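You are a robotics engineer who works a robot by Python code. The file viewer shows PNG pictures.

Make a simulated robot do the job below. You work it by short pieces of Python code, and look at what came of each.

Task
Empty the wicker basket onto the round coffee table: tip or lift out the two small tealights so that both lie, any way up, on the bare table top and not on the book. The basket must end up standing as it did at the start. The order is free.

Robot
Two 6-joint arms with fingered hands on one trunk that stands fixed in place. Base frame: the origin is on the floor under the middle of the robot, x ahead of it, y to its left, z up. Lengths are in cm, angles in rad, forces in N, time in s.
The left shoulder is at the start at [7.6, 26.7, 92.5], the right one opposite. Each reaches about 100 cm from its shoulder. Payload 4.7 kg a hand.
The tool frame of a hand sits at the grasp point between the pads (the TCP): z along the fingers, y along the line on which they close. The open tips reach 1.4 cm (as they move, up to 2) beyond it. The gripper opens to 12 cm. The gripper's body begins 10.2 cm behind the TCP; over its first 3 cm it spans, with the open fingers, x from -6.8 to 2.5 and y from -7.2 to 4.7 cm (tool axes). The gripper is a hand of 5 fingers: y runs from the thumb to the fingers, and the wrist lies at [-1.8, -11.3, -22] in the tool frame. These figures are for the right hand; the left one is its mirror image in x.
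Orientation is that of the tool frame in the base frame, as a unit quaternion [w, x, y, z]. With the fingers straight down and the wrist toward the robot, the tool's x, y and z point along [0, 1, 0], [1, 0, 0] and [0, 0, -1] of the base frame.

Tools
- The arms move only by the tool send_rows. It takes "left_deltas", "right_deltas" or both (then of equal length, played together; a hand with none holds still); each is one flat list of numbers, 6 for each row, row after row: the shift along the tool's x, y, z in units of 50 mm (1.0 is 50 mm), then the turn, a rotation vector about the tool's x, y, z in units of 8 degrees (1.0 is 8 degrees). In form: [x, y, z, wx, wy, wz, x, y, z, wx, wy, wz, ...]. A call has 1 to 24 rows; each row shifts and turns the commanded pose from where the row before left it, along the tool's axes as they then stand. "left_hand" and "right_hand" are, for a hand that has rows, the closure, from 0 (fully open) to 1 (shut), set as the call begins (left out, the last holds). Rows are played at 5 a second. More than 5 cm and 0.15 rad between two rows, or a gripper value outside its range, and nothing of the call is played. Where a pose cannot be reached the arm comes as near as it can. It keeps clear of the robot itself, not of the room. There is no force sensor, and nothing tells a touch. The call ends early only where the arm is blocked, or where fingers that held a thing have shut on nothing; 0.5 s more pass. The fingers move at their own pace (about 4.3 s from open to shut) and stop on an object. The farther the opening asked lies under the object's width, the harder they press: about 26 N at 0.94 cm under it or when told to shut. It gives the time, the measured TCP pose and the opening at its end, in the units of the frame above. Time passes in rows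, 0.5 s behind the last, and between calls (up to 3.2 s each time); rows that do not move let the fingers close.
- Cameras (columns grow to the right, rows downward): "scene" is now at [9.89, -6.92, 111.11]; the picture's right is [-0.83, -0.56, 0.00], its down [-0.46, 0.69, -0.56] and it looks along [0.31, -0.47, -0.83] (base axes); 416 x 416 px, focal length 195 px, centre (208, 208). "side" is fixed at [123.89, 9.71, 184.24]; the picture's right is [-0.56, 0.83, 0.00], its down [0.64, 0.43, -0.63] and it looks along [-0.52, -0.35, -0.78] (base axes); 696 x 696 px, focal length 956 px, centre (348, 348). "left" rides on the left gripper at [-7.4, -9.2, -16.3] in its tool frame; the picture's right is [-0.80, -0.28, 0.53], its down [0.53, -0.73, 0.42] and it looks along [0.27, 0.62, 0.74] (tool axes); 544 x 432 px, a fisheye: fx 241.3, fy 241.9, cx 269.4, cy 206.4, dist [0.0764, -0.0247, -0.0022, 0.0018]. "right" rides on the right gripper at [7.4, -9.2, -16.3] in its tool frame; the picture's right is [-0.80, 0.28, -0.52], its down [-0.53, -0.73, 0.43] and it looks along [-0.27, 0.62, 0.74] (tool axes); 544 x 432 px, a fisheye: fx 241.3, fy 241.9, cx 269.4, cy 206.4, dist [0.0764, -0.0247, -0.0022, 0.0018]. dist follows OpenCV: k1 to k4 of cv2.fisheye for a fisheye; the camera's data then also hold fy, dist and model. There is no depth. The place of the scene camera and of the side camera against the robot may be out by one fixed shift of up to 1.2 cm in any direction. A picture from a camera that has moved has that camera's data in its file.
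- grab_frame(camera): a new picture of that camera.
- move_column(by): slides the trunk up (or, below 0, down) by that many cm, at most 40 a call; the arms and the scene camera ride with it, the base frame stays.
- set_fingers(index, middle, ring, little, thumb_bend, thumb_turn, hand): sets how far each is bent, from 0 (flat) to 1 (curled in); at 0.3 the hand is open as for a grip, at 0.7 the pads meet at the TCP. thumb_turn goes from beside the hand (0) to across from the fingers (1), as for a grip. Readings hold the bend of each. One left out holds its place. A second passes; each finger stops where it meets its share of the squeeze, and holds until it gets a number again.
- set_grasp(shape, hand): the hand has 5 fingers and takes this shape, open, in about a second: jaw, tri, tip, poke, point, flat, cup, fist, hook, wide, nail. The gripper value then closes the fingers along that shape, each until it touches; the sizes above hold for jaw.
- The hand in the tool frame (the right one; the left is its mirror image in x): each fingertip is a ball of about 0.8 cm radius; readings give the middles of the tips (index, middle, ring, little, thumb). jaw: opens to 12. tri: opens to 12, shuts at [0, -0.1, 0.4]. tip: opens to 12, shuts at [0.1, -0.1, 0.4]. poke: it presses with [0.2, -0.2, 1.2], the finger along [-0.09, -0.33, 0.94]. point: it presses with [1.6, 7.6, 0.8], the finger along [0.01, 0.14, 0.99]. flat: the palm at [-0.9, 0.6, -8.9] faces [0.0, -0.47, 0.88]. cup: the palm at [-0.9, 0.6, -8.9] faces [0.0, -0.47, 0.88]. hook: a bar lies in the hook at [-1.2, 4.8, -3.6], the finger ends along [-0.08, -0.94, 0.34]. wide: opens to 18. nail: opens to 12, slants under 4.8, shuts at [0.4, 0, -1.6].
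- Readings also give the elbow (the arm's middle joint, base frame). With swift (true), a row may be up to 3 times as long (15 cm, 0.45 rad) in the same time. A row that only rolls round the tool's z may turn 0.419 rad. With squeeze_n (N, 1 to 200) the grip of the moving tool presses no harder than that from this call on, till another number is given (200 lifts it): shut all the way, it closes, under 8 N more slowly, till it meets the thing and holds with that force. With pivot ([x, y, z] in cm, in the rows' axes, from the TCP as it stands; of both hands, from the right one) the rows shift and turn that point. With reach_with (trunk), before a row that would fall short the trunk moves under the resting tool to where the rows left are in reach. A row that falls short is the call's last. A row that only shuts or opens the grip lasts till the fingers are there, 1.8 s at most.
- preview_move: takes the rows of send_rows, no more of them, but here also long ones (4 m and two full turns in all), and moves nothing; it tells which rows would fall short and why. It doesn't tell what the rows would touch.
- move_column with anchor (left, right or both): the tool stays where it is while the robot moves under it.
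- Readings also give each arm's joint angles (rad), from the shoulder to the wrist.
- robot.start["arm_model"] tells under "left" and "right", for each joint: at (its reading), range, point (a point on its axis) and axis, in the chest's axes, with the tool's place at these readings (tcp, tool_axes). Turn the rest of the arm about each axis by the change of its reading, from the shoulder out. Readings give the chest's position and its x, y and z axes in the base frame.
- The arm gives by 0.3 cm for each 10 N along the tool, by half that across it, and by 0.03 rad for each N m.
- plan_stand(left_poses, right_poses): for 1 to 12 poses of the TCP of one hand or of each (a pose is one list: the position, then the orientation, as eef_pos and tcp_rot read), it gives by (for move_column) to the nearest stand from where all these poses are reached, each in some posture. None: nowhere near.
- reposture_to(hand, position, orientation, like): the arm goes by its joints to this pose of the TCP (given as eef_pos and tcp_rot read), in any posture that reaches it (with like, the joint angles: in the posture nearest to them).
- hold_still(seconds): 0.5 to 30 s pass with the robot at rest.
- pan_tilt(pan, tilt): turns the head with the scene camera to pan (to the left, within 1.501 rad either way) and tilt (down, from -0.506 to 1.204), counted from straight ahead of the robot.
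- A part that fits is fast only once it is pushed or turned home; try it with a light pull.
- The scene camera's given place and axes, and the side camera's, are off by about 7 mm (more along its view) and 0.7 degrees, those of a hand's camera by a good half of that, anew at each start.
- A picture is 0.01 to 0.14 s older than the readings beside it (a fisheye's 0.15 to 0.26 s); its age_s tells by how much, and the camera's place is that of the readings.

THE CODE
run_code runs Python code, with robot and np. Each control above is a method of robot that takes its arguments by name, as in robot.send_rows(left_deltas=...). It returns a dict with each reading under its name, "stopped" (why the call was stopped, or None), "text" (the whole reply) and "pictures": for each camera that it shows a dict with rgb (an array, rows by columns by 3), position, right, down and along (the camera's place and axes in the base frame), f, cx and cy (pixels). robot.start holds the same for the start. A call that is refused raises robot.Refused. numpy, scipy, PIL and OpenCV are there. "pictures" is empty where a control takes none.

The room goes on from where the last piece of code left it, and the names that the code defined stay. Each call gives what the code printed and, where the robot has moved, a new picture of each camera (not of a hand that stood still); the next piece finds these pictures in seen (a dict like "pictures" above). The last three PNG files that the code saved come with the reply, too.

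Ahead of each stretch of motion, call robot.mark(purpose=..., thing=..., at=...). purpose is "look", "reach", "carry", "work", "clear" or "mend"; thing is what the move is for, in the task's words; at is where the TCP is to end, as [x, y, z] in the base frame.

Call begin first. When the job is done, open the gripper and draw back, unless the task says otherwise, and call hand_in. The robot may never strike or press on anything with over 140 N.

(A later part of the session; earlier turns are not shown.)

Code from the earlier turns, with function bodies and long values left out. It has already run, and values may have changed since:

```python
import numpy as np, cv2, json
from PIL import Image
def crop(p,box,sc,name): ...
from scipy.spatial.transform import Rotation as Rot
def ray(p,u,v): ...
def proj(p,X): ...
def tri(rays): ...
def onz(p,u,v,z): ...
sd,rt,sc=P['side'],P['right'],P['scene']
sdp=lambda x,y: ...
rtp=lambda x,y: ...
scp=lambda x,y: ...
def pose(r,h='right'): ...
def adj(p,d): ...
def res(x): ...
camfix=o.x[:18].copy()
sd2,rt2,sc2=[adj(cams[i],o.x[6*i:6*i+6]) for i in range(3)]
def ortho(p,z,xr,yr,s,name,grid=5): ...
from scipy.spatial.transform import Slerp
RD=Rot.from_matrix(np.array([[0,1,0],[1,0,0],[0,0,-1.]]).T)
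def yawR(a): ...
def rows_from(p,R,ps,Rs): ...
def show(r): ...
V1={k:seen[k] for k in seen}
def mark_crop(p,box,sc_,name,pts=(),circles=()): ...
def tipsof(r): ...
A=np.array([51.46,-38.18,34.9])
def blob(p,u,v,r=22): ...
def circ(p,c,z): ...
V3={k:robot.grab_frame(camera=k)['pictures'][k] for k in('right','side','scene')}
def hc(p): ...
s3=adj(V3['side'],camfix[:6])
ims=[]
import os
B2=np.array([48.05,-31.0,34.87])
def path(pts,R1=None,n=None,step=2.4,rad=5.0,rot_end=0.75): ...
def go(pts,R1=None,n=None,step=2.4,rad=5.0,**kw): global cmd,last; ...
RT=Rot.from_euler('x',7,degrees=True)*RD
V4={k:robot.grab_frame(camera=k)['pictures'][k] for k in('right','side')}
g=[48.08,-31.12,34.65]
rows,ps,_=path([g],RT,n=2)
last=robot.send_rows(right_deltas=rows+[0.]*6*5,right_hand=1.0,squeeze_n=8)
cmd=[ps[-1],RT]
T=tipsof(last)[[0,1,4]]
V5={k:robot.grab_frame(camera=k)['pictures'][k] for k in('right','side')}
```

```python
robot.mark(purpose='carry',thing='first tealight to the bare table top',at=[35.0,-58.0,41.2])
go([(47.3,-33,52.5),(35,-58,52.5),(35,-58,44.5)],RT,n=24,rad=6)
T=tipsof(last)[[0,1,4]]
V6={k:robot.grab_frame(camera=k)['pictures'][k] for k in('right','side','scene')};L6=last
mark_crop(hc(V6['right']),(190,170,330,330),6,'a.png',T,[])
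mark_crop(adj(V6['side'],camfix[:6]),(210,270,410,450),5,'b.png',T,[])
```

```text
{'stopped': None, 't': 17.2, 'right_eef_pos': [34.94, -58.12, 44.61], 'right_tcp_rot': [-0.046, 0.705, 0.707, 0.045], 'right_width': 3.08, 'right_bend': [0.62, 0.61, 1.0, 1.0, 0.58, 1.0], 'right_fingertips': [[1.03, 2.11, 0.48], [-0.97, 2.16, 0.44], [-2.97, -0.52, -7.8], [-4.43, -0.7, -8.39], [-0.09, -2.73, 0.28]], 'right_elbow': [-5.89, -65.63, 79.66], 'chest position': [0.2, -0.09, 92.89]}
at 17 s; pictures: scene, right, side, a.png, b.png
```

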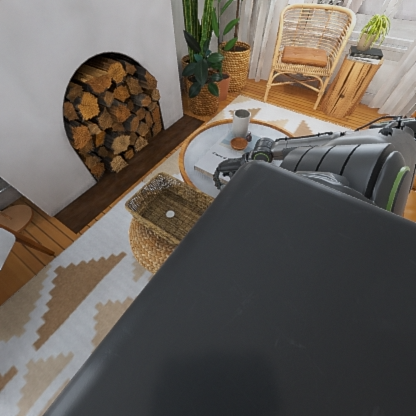

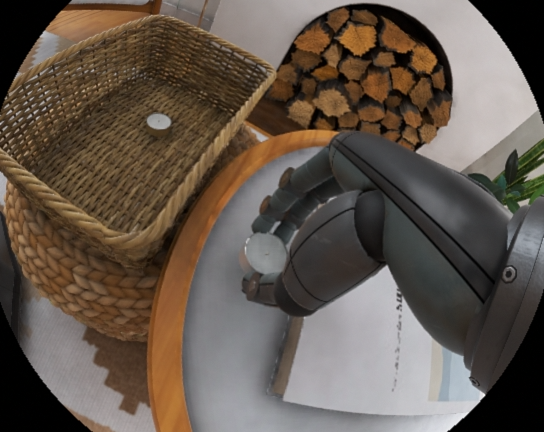

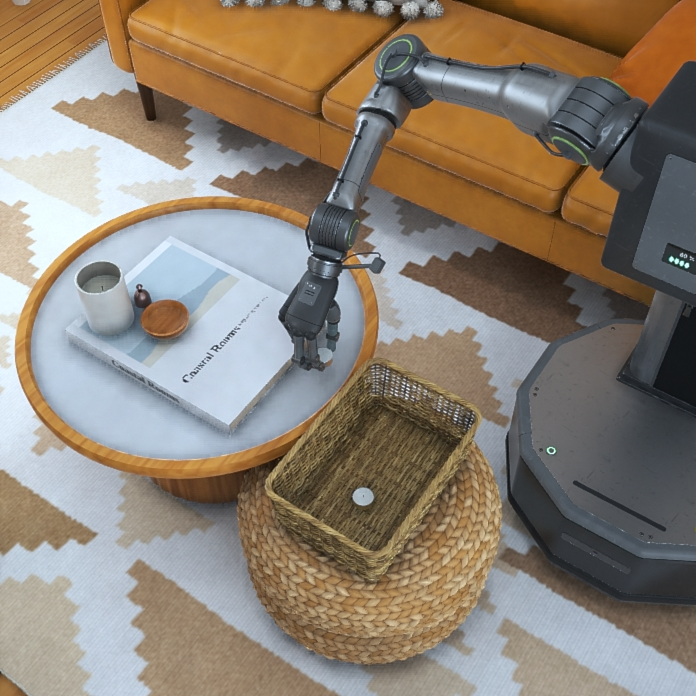

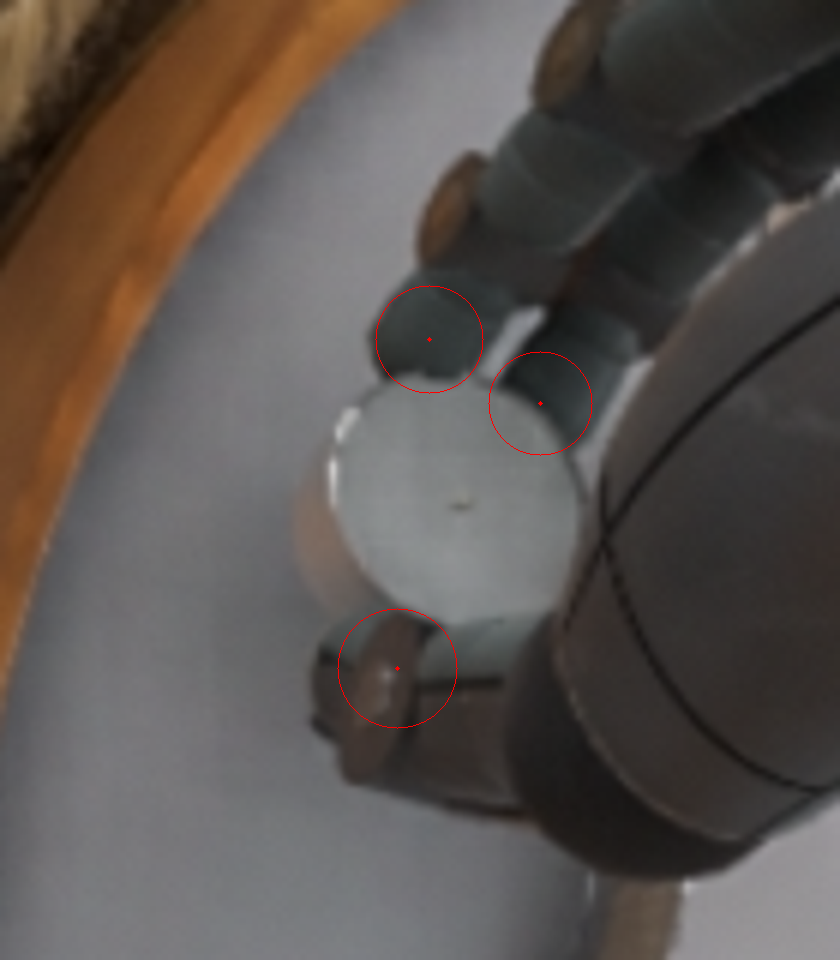

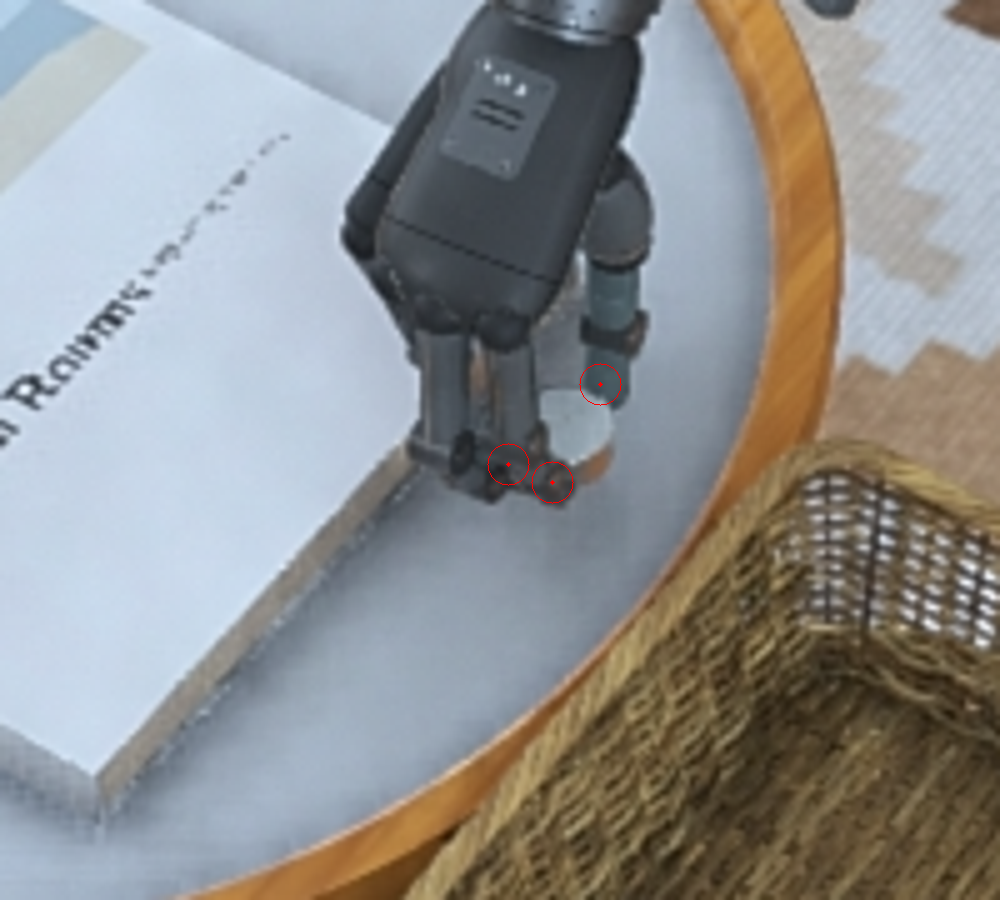

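```python
crop(V6['right'],(250,360,320,420),12,'a.png')
crop(V3['side'],(300,300,350,350),16,'b.png')
ims=[]
for p in (adj(V3['side'],camfix[:6]),hc(rt),hc(V6['right'])):
    ortho(p,39.7,(18,60),(-68,-49),22,'t.png',grid=2); ims.append(np.array(Image.open('t.png')))
os.remove('t.png');Image.fromarray(np.hstack(ims)).save('c.png')
```

```text
at 17 s; pictures: a.png, b.png, c.png
```

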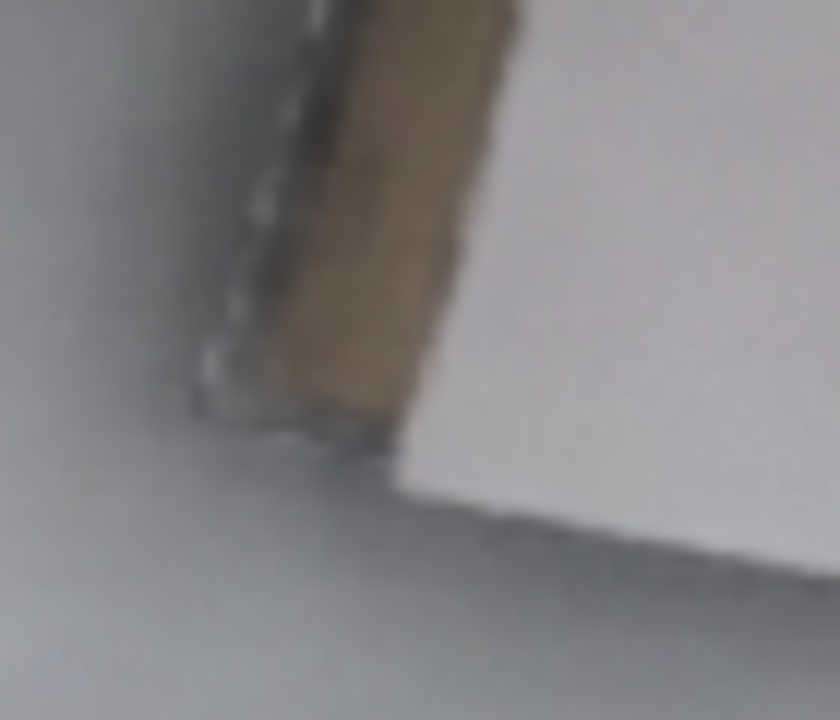

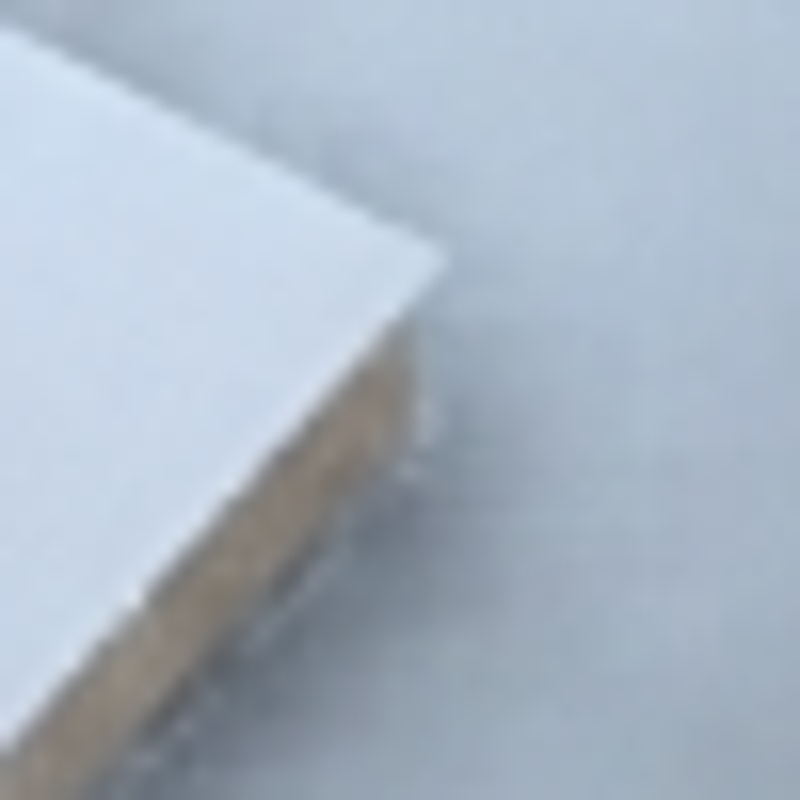

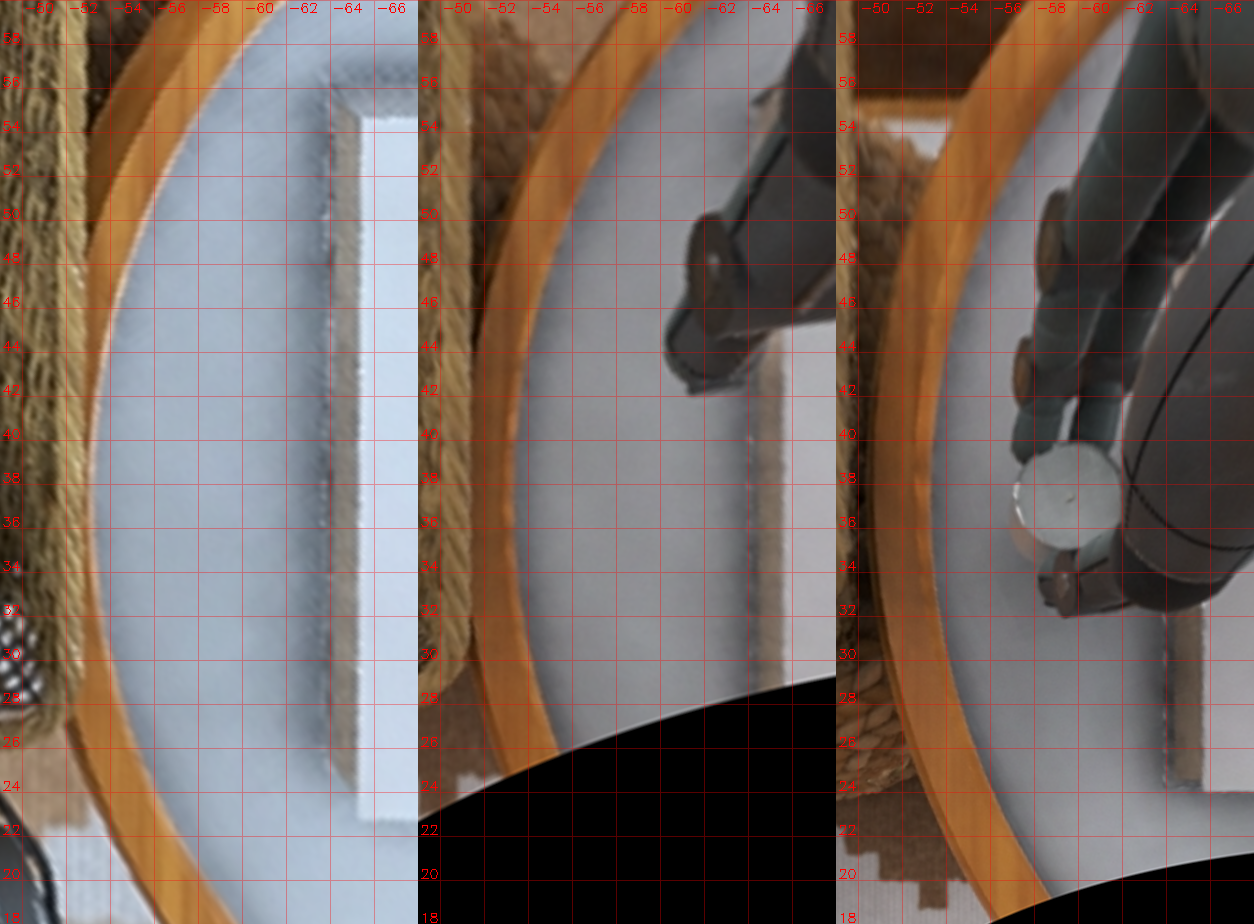

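```python
h6=hc(V6['right'])
top=tri([ray(h6,250+394/12,360+488/12),ray(s3,300+453/16,300+255/16)]);print(top)
for z in (39,39.5,40,40.5): print(onz(h6,250+200/12,360+415/12,z).round(2))
print(tri([ray(h6,250+200/12,360+415/12),ray(s3,300+447/16,300+440/16)]))
cA=blob(V6['right'],158,121,20);cAs=blob(V6['side'],363,496.5)
print(circ(h6,cA,34.9),circ(s3,cAs,34.9))
```

```text
(array([ 24.18, -64.32,  41.82]), [0.15, 0.15])
[ 24.19 -64.28  39.  ]
[ 24.22 -64.03  39.5 ]
[ 24.24 -63.79  40.  ]
[ 24.27 -63.54  40.5 ]
(array([ 24.14, -64.56,  38.07]), [0.15, 0.15])
(array([ 51.29, -37.94]), np.float64(3.73)) (array([ 51.23, -38.2 ]), np.float64(3.74))
at 17 s; pictures: none, as the robot has not moved
```

```python
g=[35.0,-58.2,40.35]
robot.mark(purpose='carry',thing='first tealight to the bare table top',at=g)
go([g],RT,n=7)
T=tipsof(last)[[0,1,4]]
V7={k:robot.grab_frame(camera=k)['pictures'][k] for k in('right','side')};L7=last
mark_crop(hc(V7['right']),(190,170,330,330),6,'a.png',T,[])
mark_crop(adj(V7['side'],camfix[:6]),(270,310,380,410),8,'b.png',[],[])
```

```text
{'stopped': None, 't': 19.1, 'right_eef_pos': [35.08, -58.29, 40.25], 'right_tcp_rot': [-0.045, 0.704, 0.707, 0.045], 'right_width': 3.08, 'right_bend': [0.62, 0.61, 1.0, 1.0, 0.58, 1.0], 'right_fingertips': [[0.91, 2.05, 0.39], [-0.97, 2.16, 0.44], [-2.97, -0.52, -7.8], [-4.43, -0.7, -8.39], [-0.09, -2.73, 0.28]], 'right_elbow': [-6.3, -63.25, 74.46], 'chest position': [0.18, -0.06, 92.9]}
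at 19 s; pictures: scene, right, side, a.png, b.png
```

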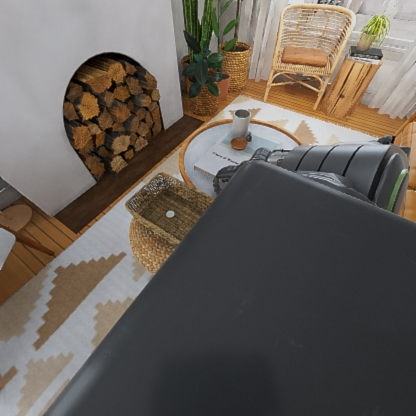

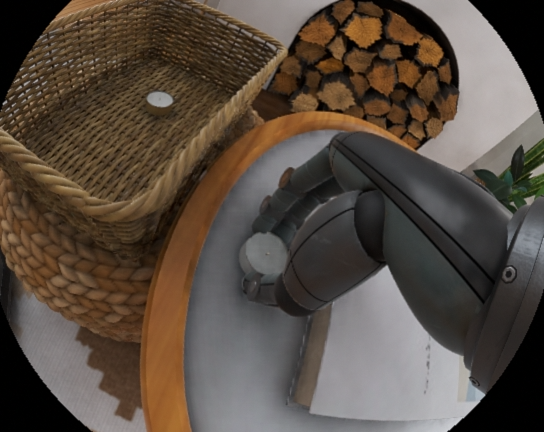

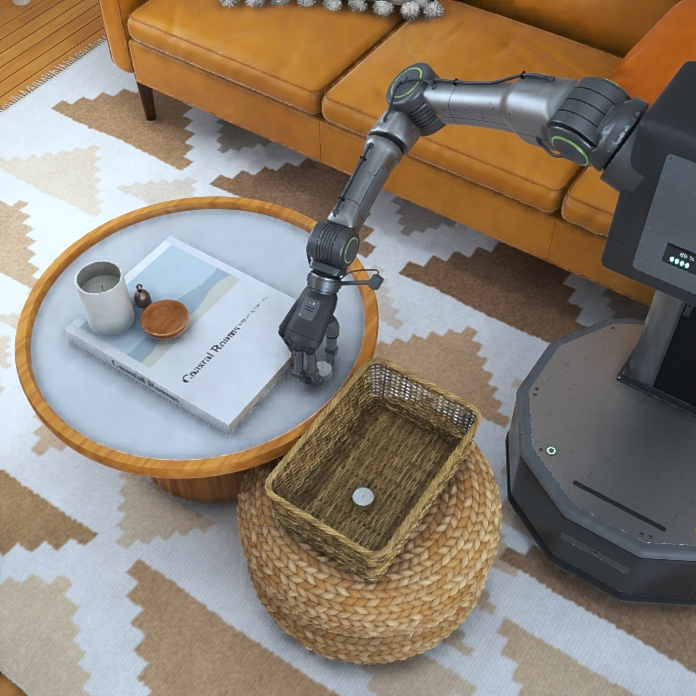

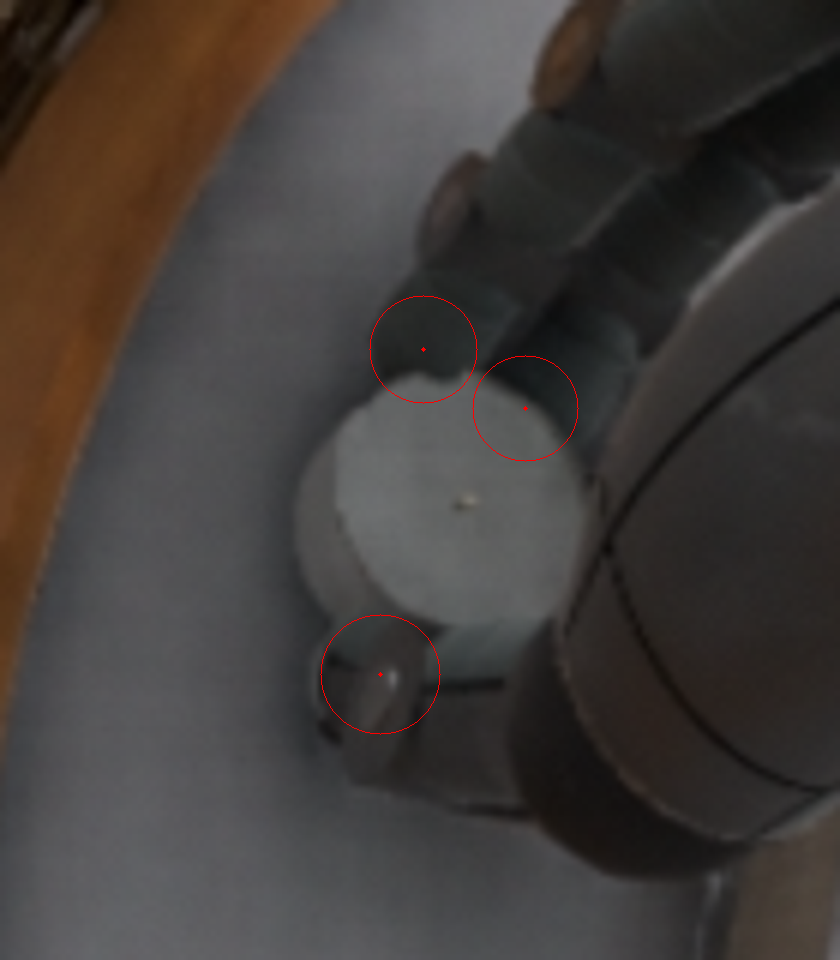

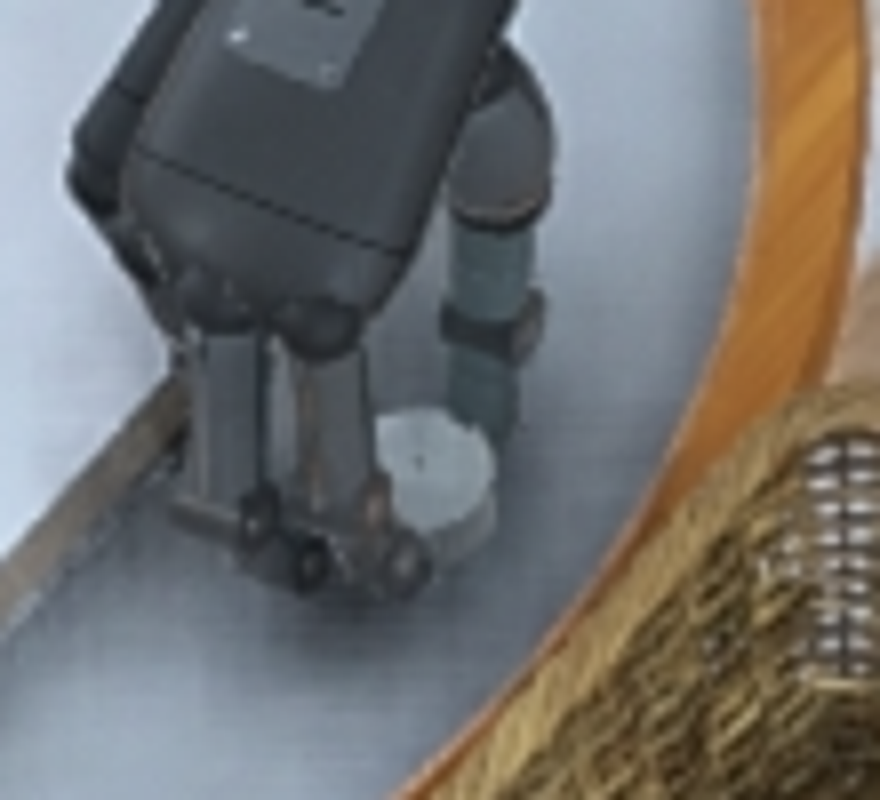

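```python
robot.mark(purpose='clear',thing='first tealight',at=[35.0,-58.2,40.6])
rows,ps,_=path([(35.0,-58.2,40.6)],RT,n=2)
last=robot.send_rows(right_deltas=[0.]*6*3+rows,right_hand=0.42);show(last);cmd=[ps[-1],RT]
assert last['right_width']>5
robot.mark(purpose='reach',thing='second tealight in the wicker basket',at=[51.4,-38.15,34.8])
go([(35,-58.2,52),(51.4,-38.15,52),(51.4,-38.15,38)],RD,n=22,rad=6)
T=tipsof(last)[[0,1,4]]
A=np.array([51.25,-38.15,34.9])
V8={k:robot.grab_frame(camera=k)['pictures'][k] for k in('right','side')};L8=last
mark_crop(hc(V8['right']),(190,170,330,330),6,'a.png',T,[A])
mark_crop(adj(V8['side'],camfix[:6]),(290,340,430,540),5,'b.png',T,[A])
```

```text
{'stopped': None, 't': 21.8, 'right_eef_pos': [35.02, -58.35, 40.49], 'right_tcp_rot': [-0.045, 0.704, 0.707, 0.045], 'right_width': 6.87, 'right_bend': [0.47, 0.48, 0.95, 0.96, 0.47, 1.0], 'right_fingertips': [[0.99, 4.32, 0.42], [-1.18, 4.26, 0.55], [-2.93, -0.83, -6.6], [-4.31, -0.83, -7.42], [-0.09, -4.33, 0.37]], 'right_elbow': [-6.54, -63.43, 74.65], 'chest position': [0.2, -0.08, 92.89]}
{'stopped': None, 't': 26.6, 'right_eef_pos': [51.38, -38.06, 37.97], 'right_tcp_rot': [-0.001, 0.706, 0.708, 0.002], 'right_width': 6.89, 'right_bend': [0.47, 0.47, 0.95, 0.96, 0.47, 1.0], 'right_fingertips': [[0.99, 4.32, 0.42], [-1.16, 4.34, 0.5], [-2.93, -0.83, -6.6], [-4.31, -0.83, -7.42], [-0.09, -4.33, 0.37]], 'right_elbow': [8.22, -43.17, 52.63], 'chest position': [0.33, 0.11, 92.97]}
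at 27 s; pictures: scene, right, side, a.png, b.png
```

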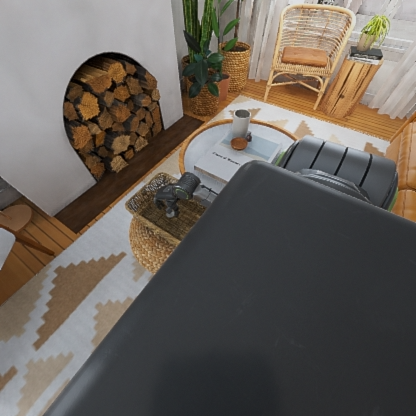

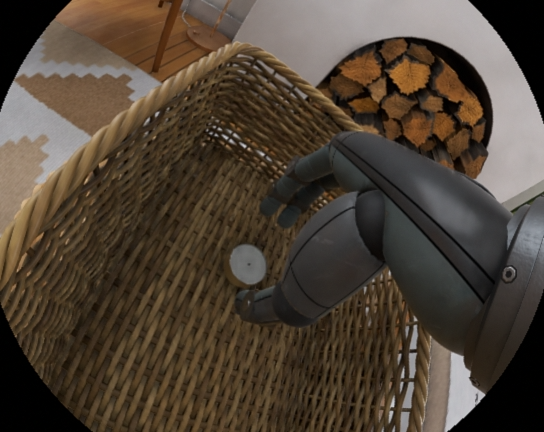

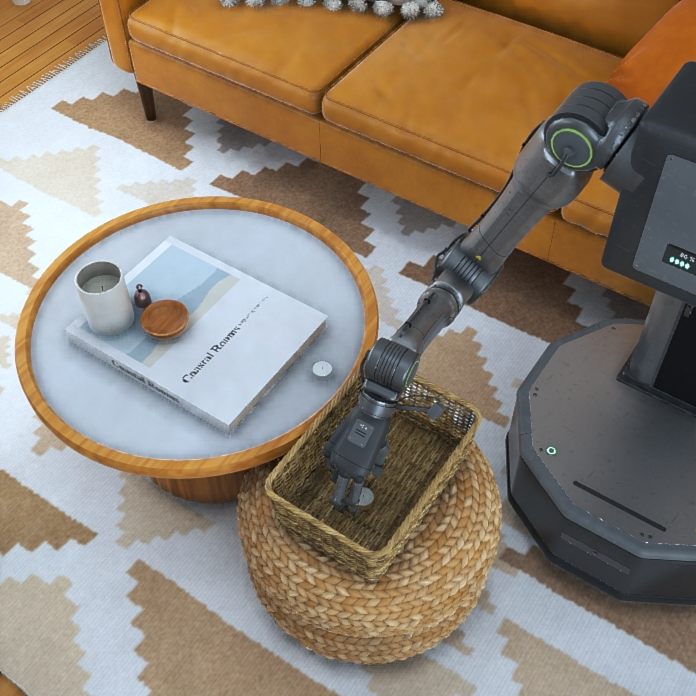

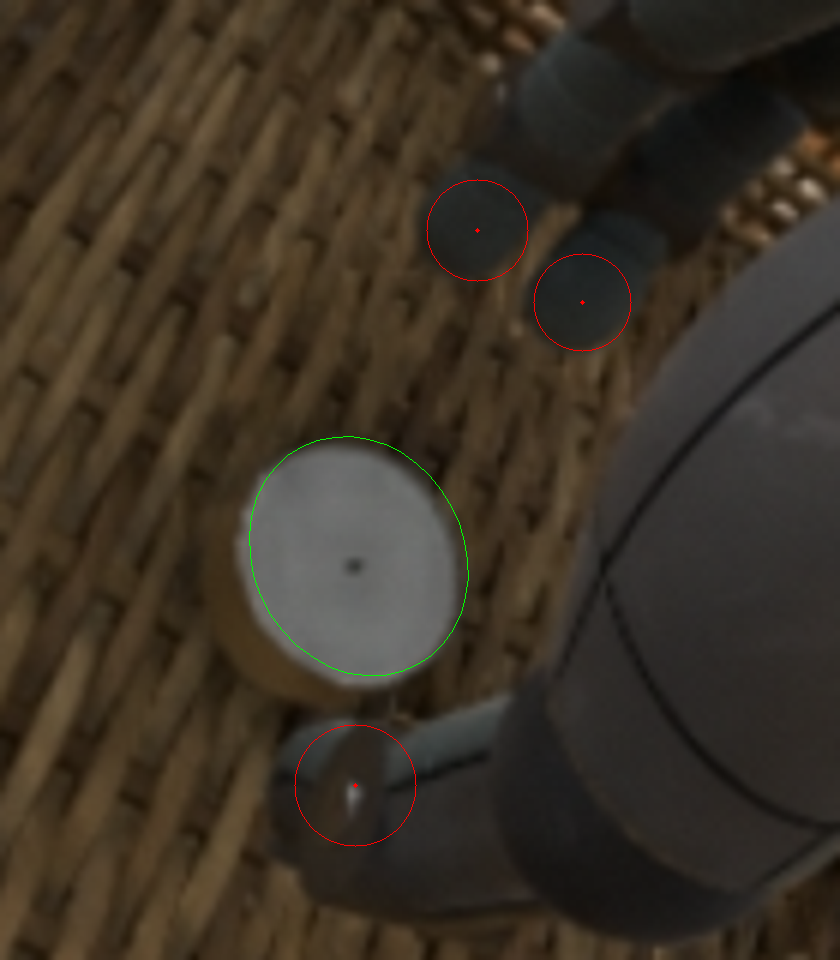

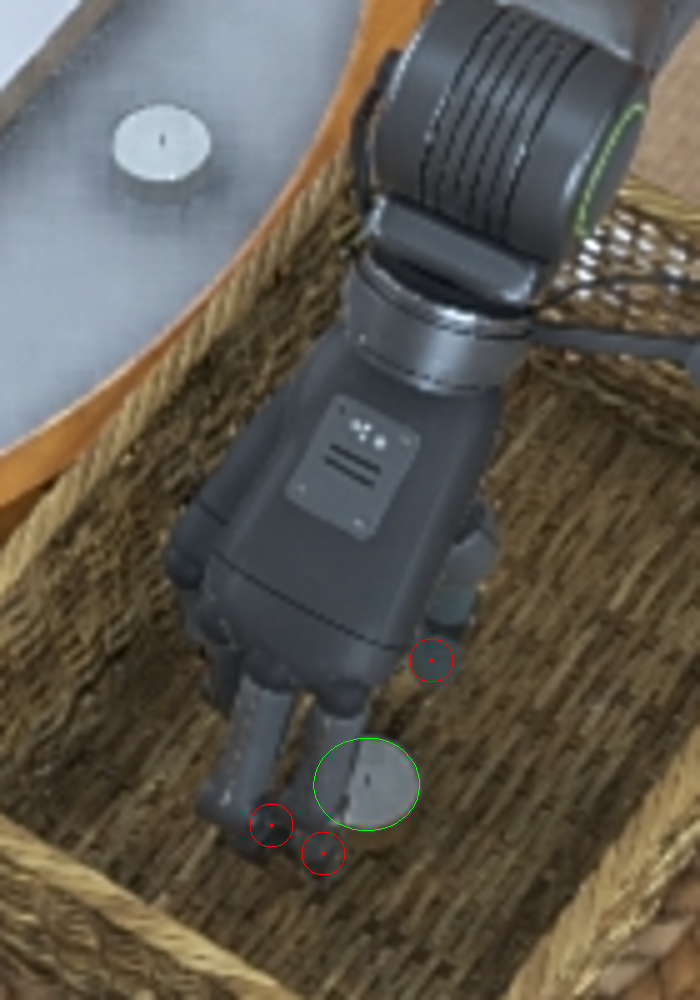

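```python
g=[51.35,-38.1,34.88]
robot.mark(purpose='reach',thing='second tealight in the wicker basket',at=g)
go([g],RD,n=6)
pic=robot.grab_frame(camera='right')['pictures']['right']
c,dia=circ(hc(pic),blob(pic,265,254,34),34.9);print(c,dia)
if np.linalg.norm(c-pose(last)[0][:2])<0.7 and 3.4<dia<4.3:
    last=robot.send_rows(right_deltas=[0.]*6*6,right_hand=1.0,squeeze_n=8);show(last);G2=last
T=tipsof(last)[[0,1,4]]
V9={k:robot.grab_frame(camera=k)['pictures'][k] for k in('right','side')}
mark_crop(hc(V9['right']),(190,170,330,330),6,'a.png',T,[A])
```

```text
{'stopped': None, 't': 28.1, 'right_eef_pos': [51.21, -38.03, 34.91], 'right_tcp_rot': [-0.001, 0.706, 0.708, 0.002], 'right_width': 6.89, 'right_bend': [0.47, 0.47, 0.95, 0.96, 0.47, 1.0], 'right_fingertips': [[0.99, 4.32, 0.42], [-1.16, 4.34, 0.5], [-2.93, -0.83, -6.6], [-4.31, -0.83, -7.42], [-0.09, -4.33, 0.37]], 'right_elbow': [7.25, -41.67, 52.33], 'chest position': [0.32, 0.11, 92.97]}
[ 51.11 -38.19] 3.77
{'stopped': None, 't': 31.5, 'right_eef_pos': [51.23, -38.02, 34.94], 'right_tcp_rot': [-0.001, 0.706, 0.708, 0.002], 'right_width': 2.95, 'right_bend': [0.62, 0.61, 1.0, 1.0, 0.58, 1.0], 'right_fingertips': [[1.02, 2.02, 0.5], [-1.08, 2.18, 0.52], [-3.07, -0.56, -7.71], [-4.39, -0.74, -8.41], [-0.05, -2.76, 0.41]], 'right_elbow': [7.25, -41.67, 52.33], 'chest position': [0.32, 0.11, 92.98]}
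at 31 s; pictures: scene, right, side, a.png
```

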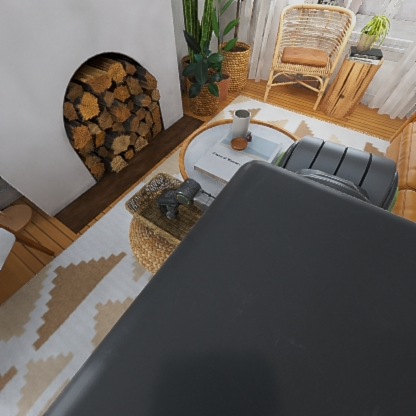

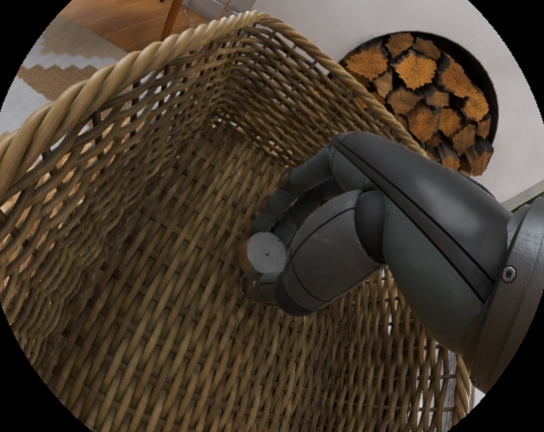

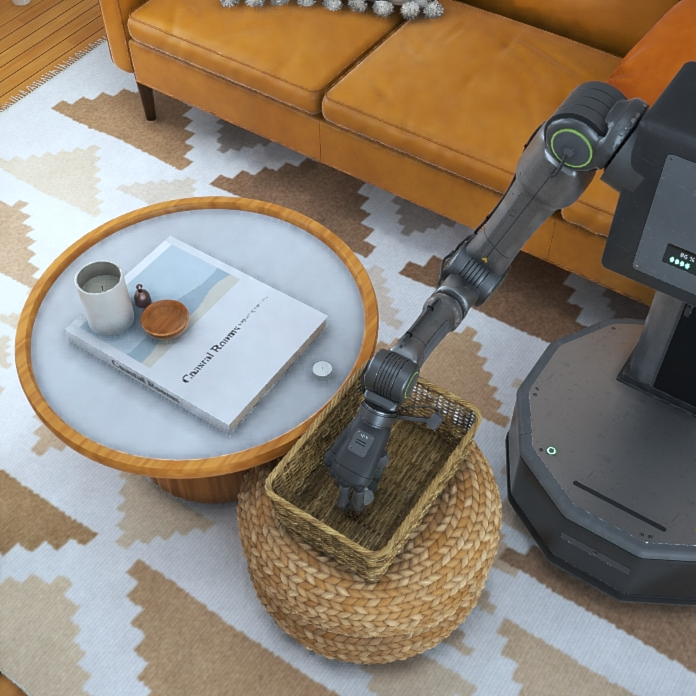

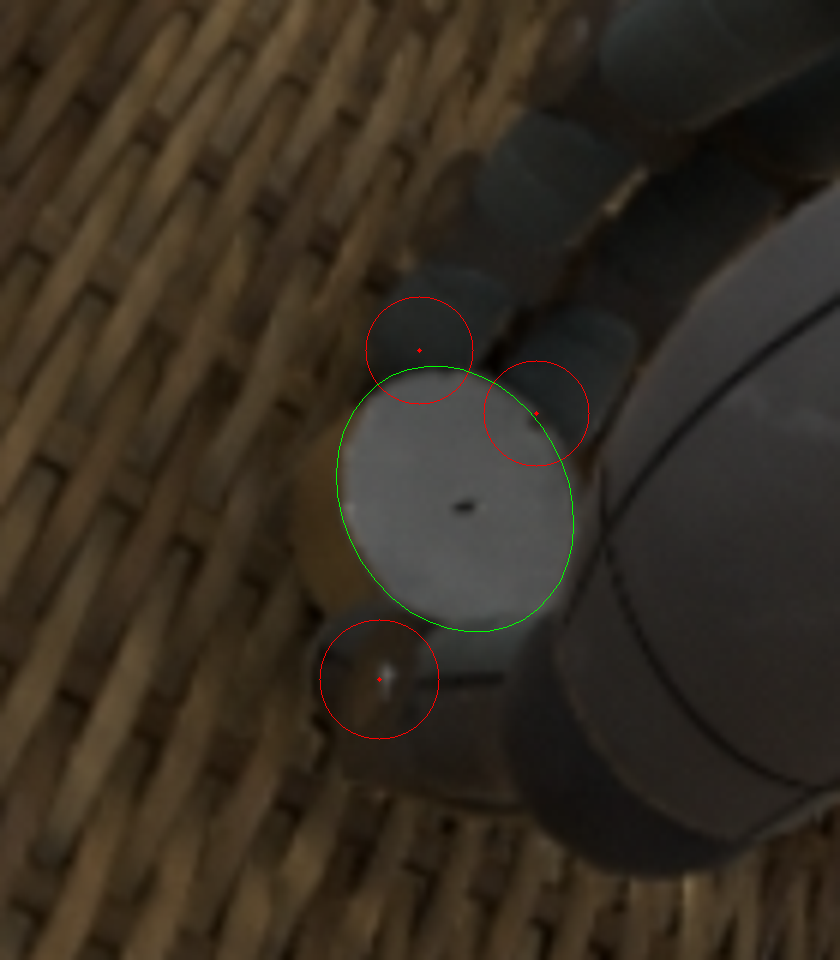

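```python
g=[45.0,-58.9,40.48]
robot.mark(purpose='carry',thing='second tealight to the bare table top',at=g)
go([(51.2,-38.2,53),(45,-58.9,53),g],RD,n=24,rad=5.5)
T=tipsof(last)[[0,1,4]]
V10={k:robot.grab_frame(camera=k)['pictures'][k] for k in('right','side')}
mark_crop(hc(V10['right']),(190,170,330,330),6,'a.png',T,[])
mark_crop(adj(V10['side'],camfix[:6]),(250,330,360,430),8,'b.png',[],[])
```

```text
{'stopped': None, 't': 36.7, 'right_eef_pos': [45.06, -58.96, 40.45], 'right_tcp_rot': [-0.002, 0.705, 0.709, 0.001], 'right_width': 2.96, 'right_bend': [0.62, 0.61, 1.0, 1.0, 0.58, 1.0], 'right_fingertips': [[1.02, 2.02, 0.5], [-1.08, 2.18, 0.52], [-3.07, -0.56, -7.71], [-4.39, -0.74, -8.41], [-0.05, -2.76, 0.41]], 'right_elbow': [1.22, -61.23, 67.91], 'chest position': [0.27, -0.04, 92.87]}
at 37 s; pictures: scene, right, side, a.png, b.png
```

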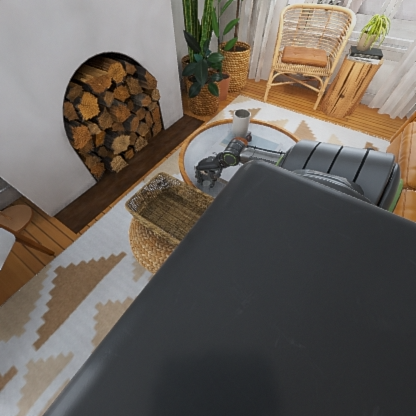

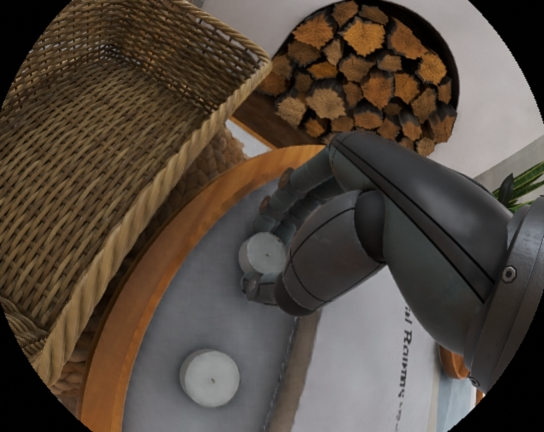

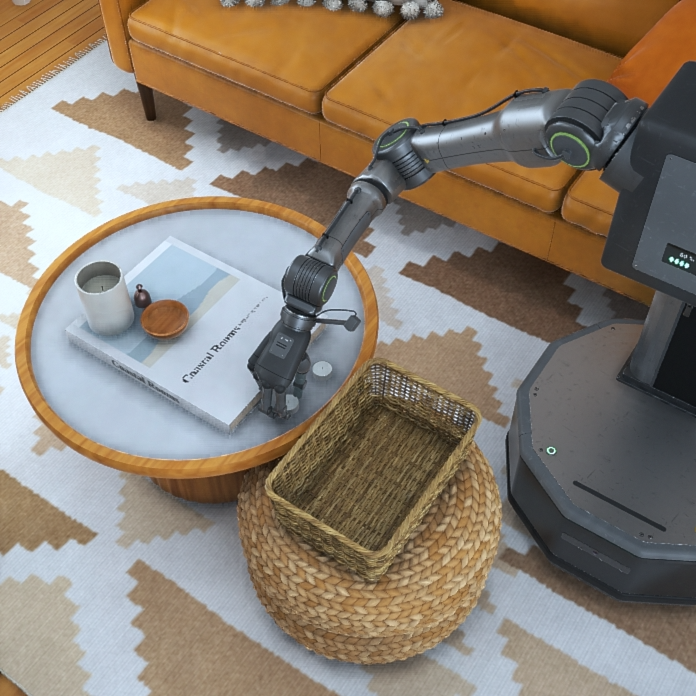

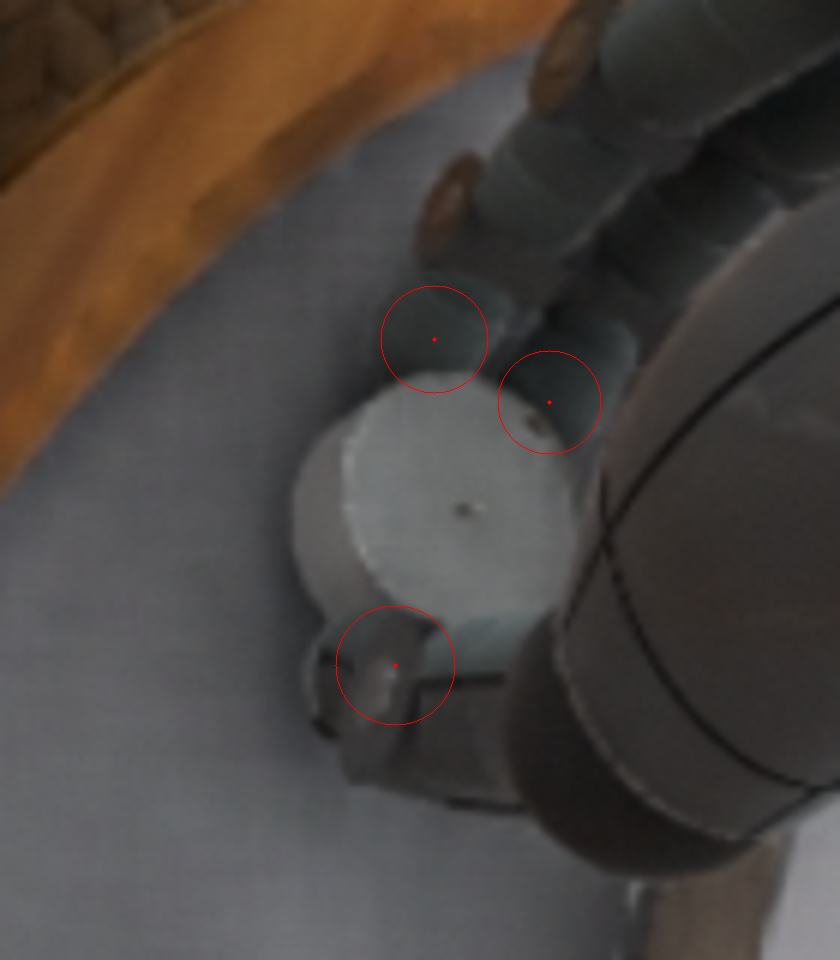

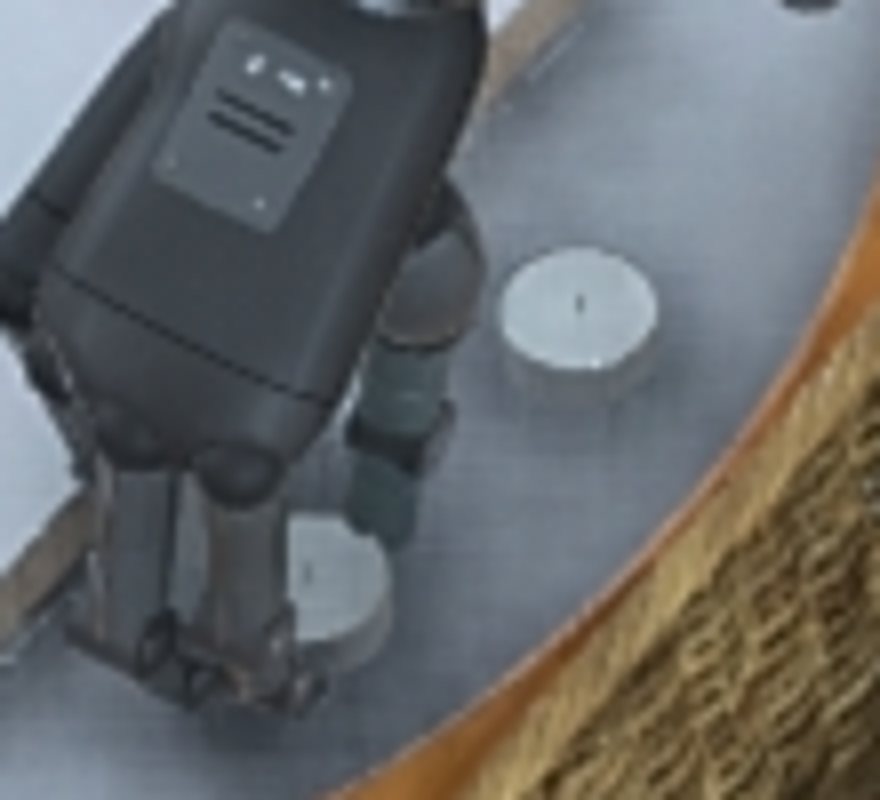

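```python
robot.mark(purpose='clear',thing='second tealight',at=[45.0,-57.0,61.0])
rows,ps,_=path([(45.0,-58.9,40.7)],RD,n=2)
last=robot.send_rows(right_deltas=[0.]*6*2+rows,right_hand=0.5);show(last);cmd=[ps[-1],RD]
assert last['right_width']>5
go([(45,-58.9,51),(45,-57,61)],RD,n=10,right_hand=0.0)
F={k:robot.grab_frame(camera=k)['pictures'][k] for k in('right','side','scene')}
sF=adj(F['side'],camfix[:6])
ortho(hc(F['right']),40.4,(25,62),(-72,-45),22,'a.png')
crop(F['side'],(200,300,520,620),3,'b.png')
d=np.abs(F['side']['rgb'].astype(int)-sd['rgb'].astype(int)).clip(0,85).astype(np.uint8)*3
Image.fromarray(d).save('c.png')
g0=cv2.cvtColor(sd['rgb'],cv2.COLOR_RGB2GRAY);g1=cv2.cvtColor(F['side']['rgb'],cv2.COLOR_RGB2GRAY)
pts=np.float32([[270,486],[376,556],[376,363],[477,416],[230,426],[165,318],[100,277]]).reshape(-1,1,2)
print((cv2.calcOpticalFlowPyrLK(g0,g1,pts,None,winSize=(13,13),maxLevel=1)[0]-pts).reshape(-1,2).round(2))
```

```text
{'stopped': None, 't': 39.0, 'right_eef_pos': [45.01, -58.83, 40.63], 'right_tcp_rot': [-0.002, 0.705, 0.709, 0.001], 'right_width': 5.93, 'right_bend': [0.5, 0.5, 0.95, 0.96, 0.51, 1.0], 'right_fingertips': [[1.07, 3.77, 0.49], [-1.05, 3.82, 0.47], [-2.96, -0.78, -6.61], [-4.28, -0.89, -7.41], [-0.02, -4.01, 0.28]], 'right_elbow': [1.54, -61.24, 68.02], 'chest position': [0.27, -0.04, 92.88]}
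{'stopped': None, 't': 41.3, 'right_eef_pos': [44.97, -57.0, 60.88], 'right_tcp_rot': [-0.002, 0.706, 0.708, 0.001], 'right_width': 11.41, 'right_bend': [0.31, 0.3, 0.95, 0.96, 0.32, 0.97], 'right_fingertips': [[1.08, 6.78, 0.41], [-1.01, 6.82, 0.41], [-2.96, -0.78, -6.61], [-4.28, -0.89, -7.41], [0.02, -6.94, 0.22]], 'right_elbow': [5.27, -69.14, 95.14], 'chest position': [0.29, -0.04, 92.87]}
[[ 0.66 -1.11]
 [ 0.62 -1.05]
 [ 0.71 -0.95]
 [ 0.16 -0.71]
 [ 0.01  0.08]
 [-0.32  0.32]
 [ 0.03 -0.03]]
at 43 s; pictures: scene, right, side, a.png, b.png, c.png
```

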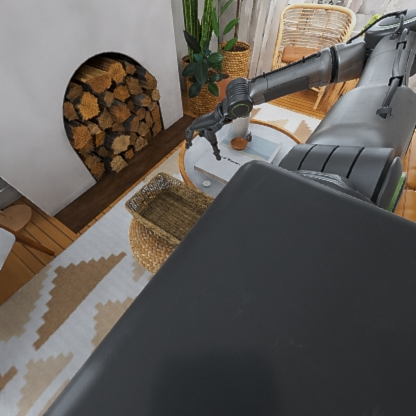

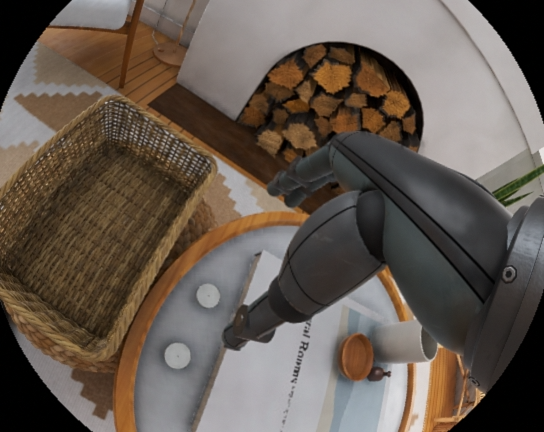

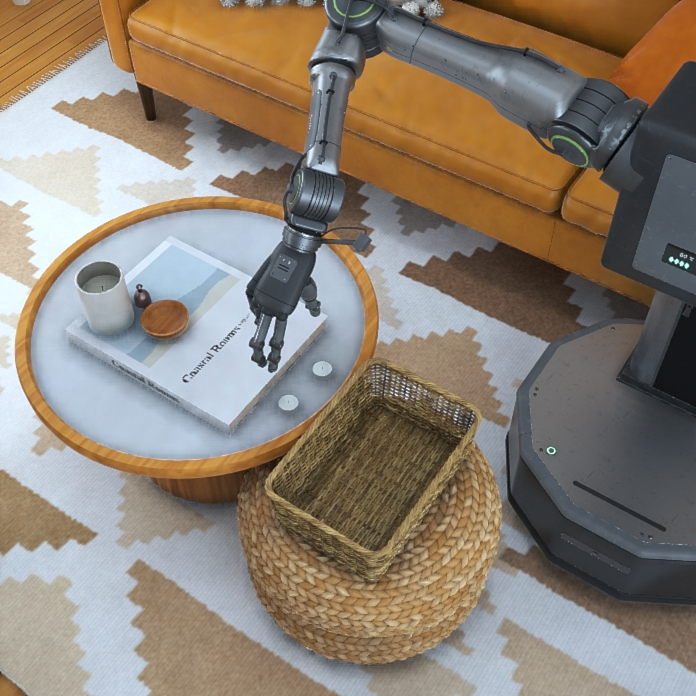

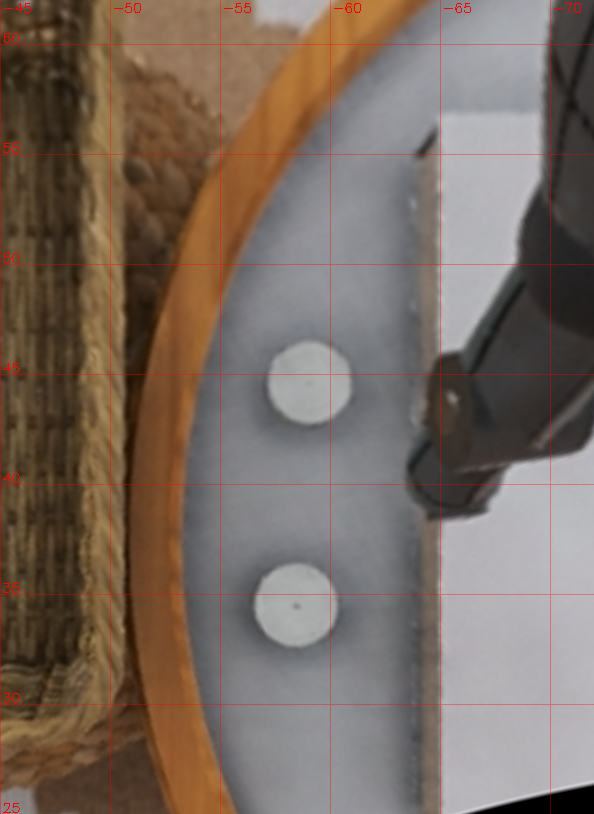

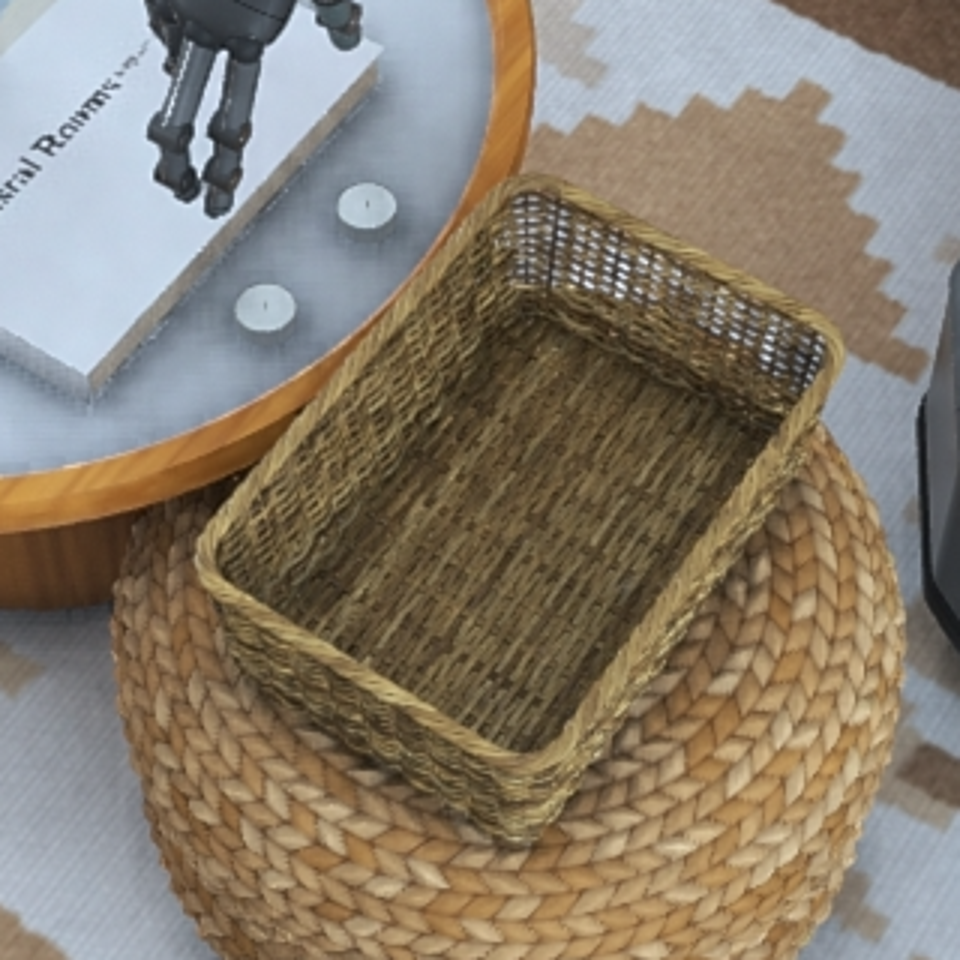

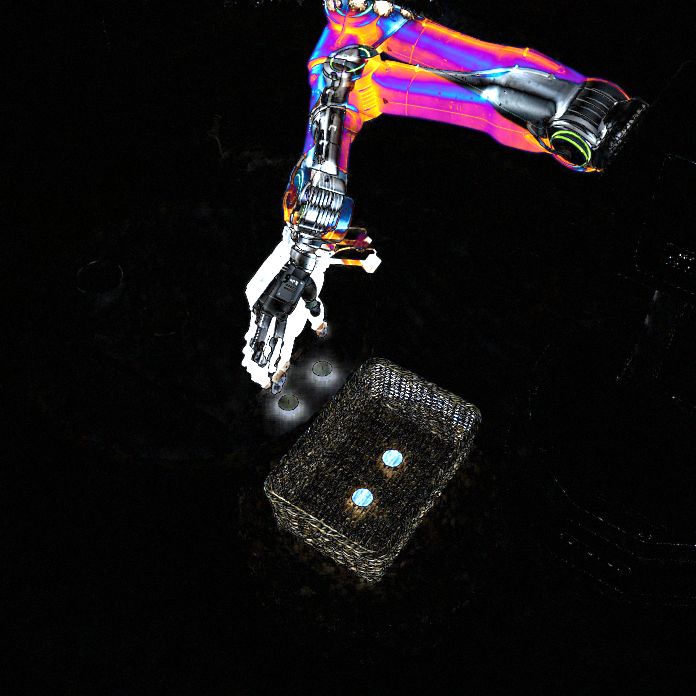

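Request:
hand_in()

```text
Handed in.
```

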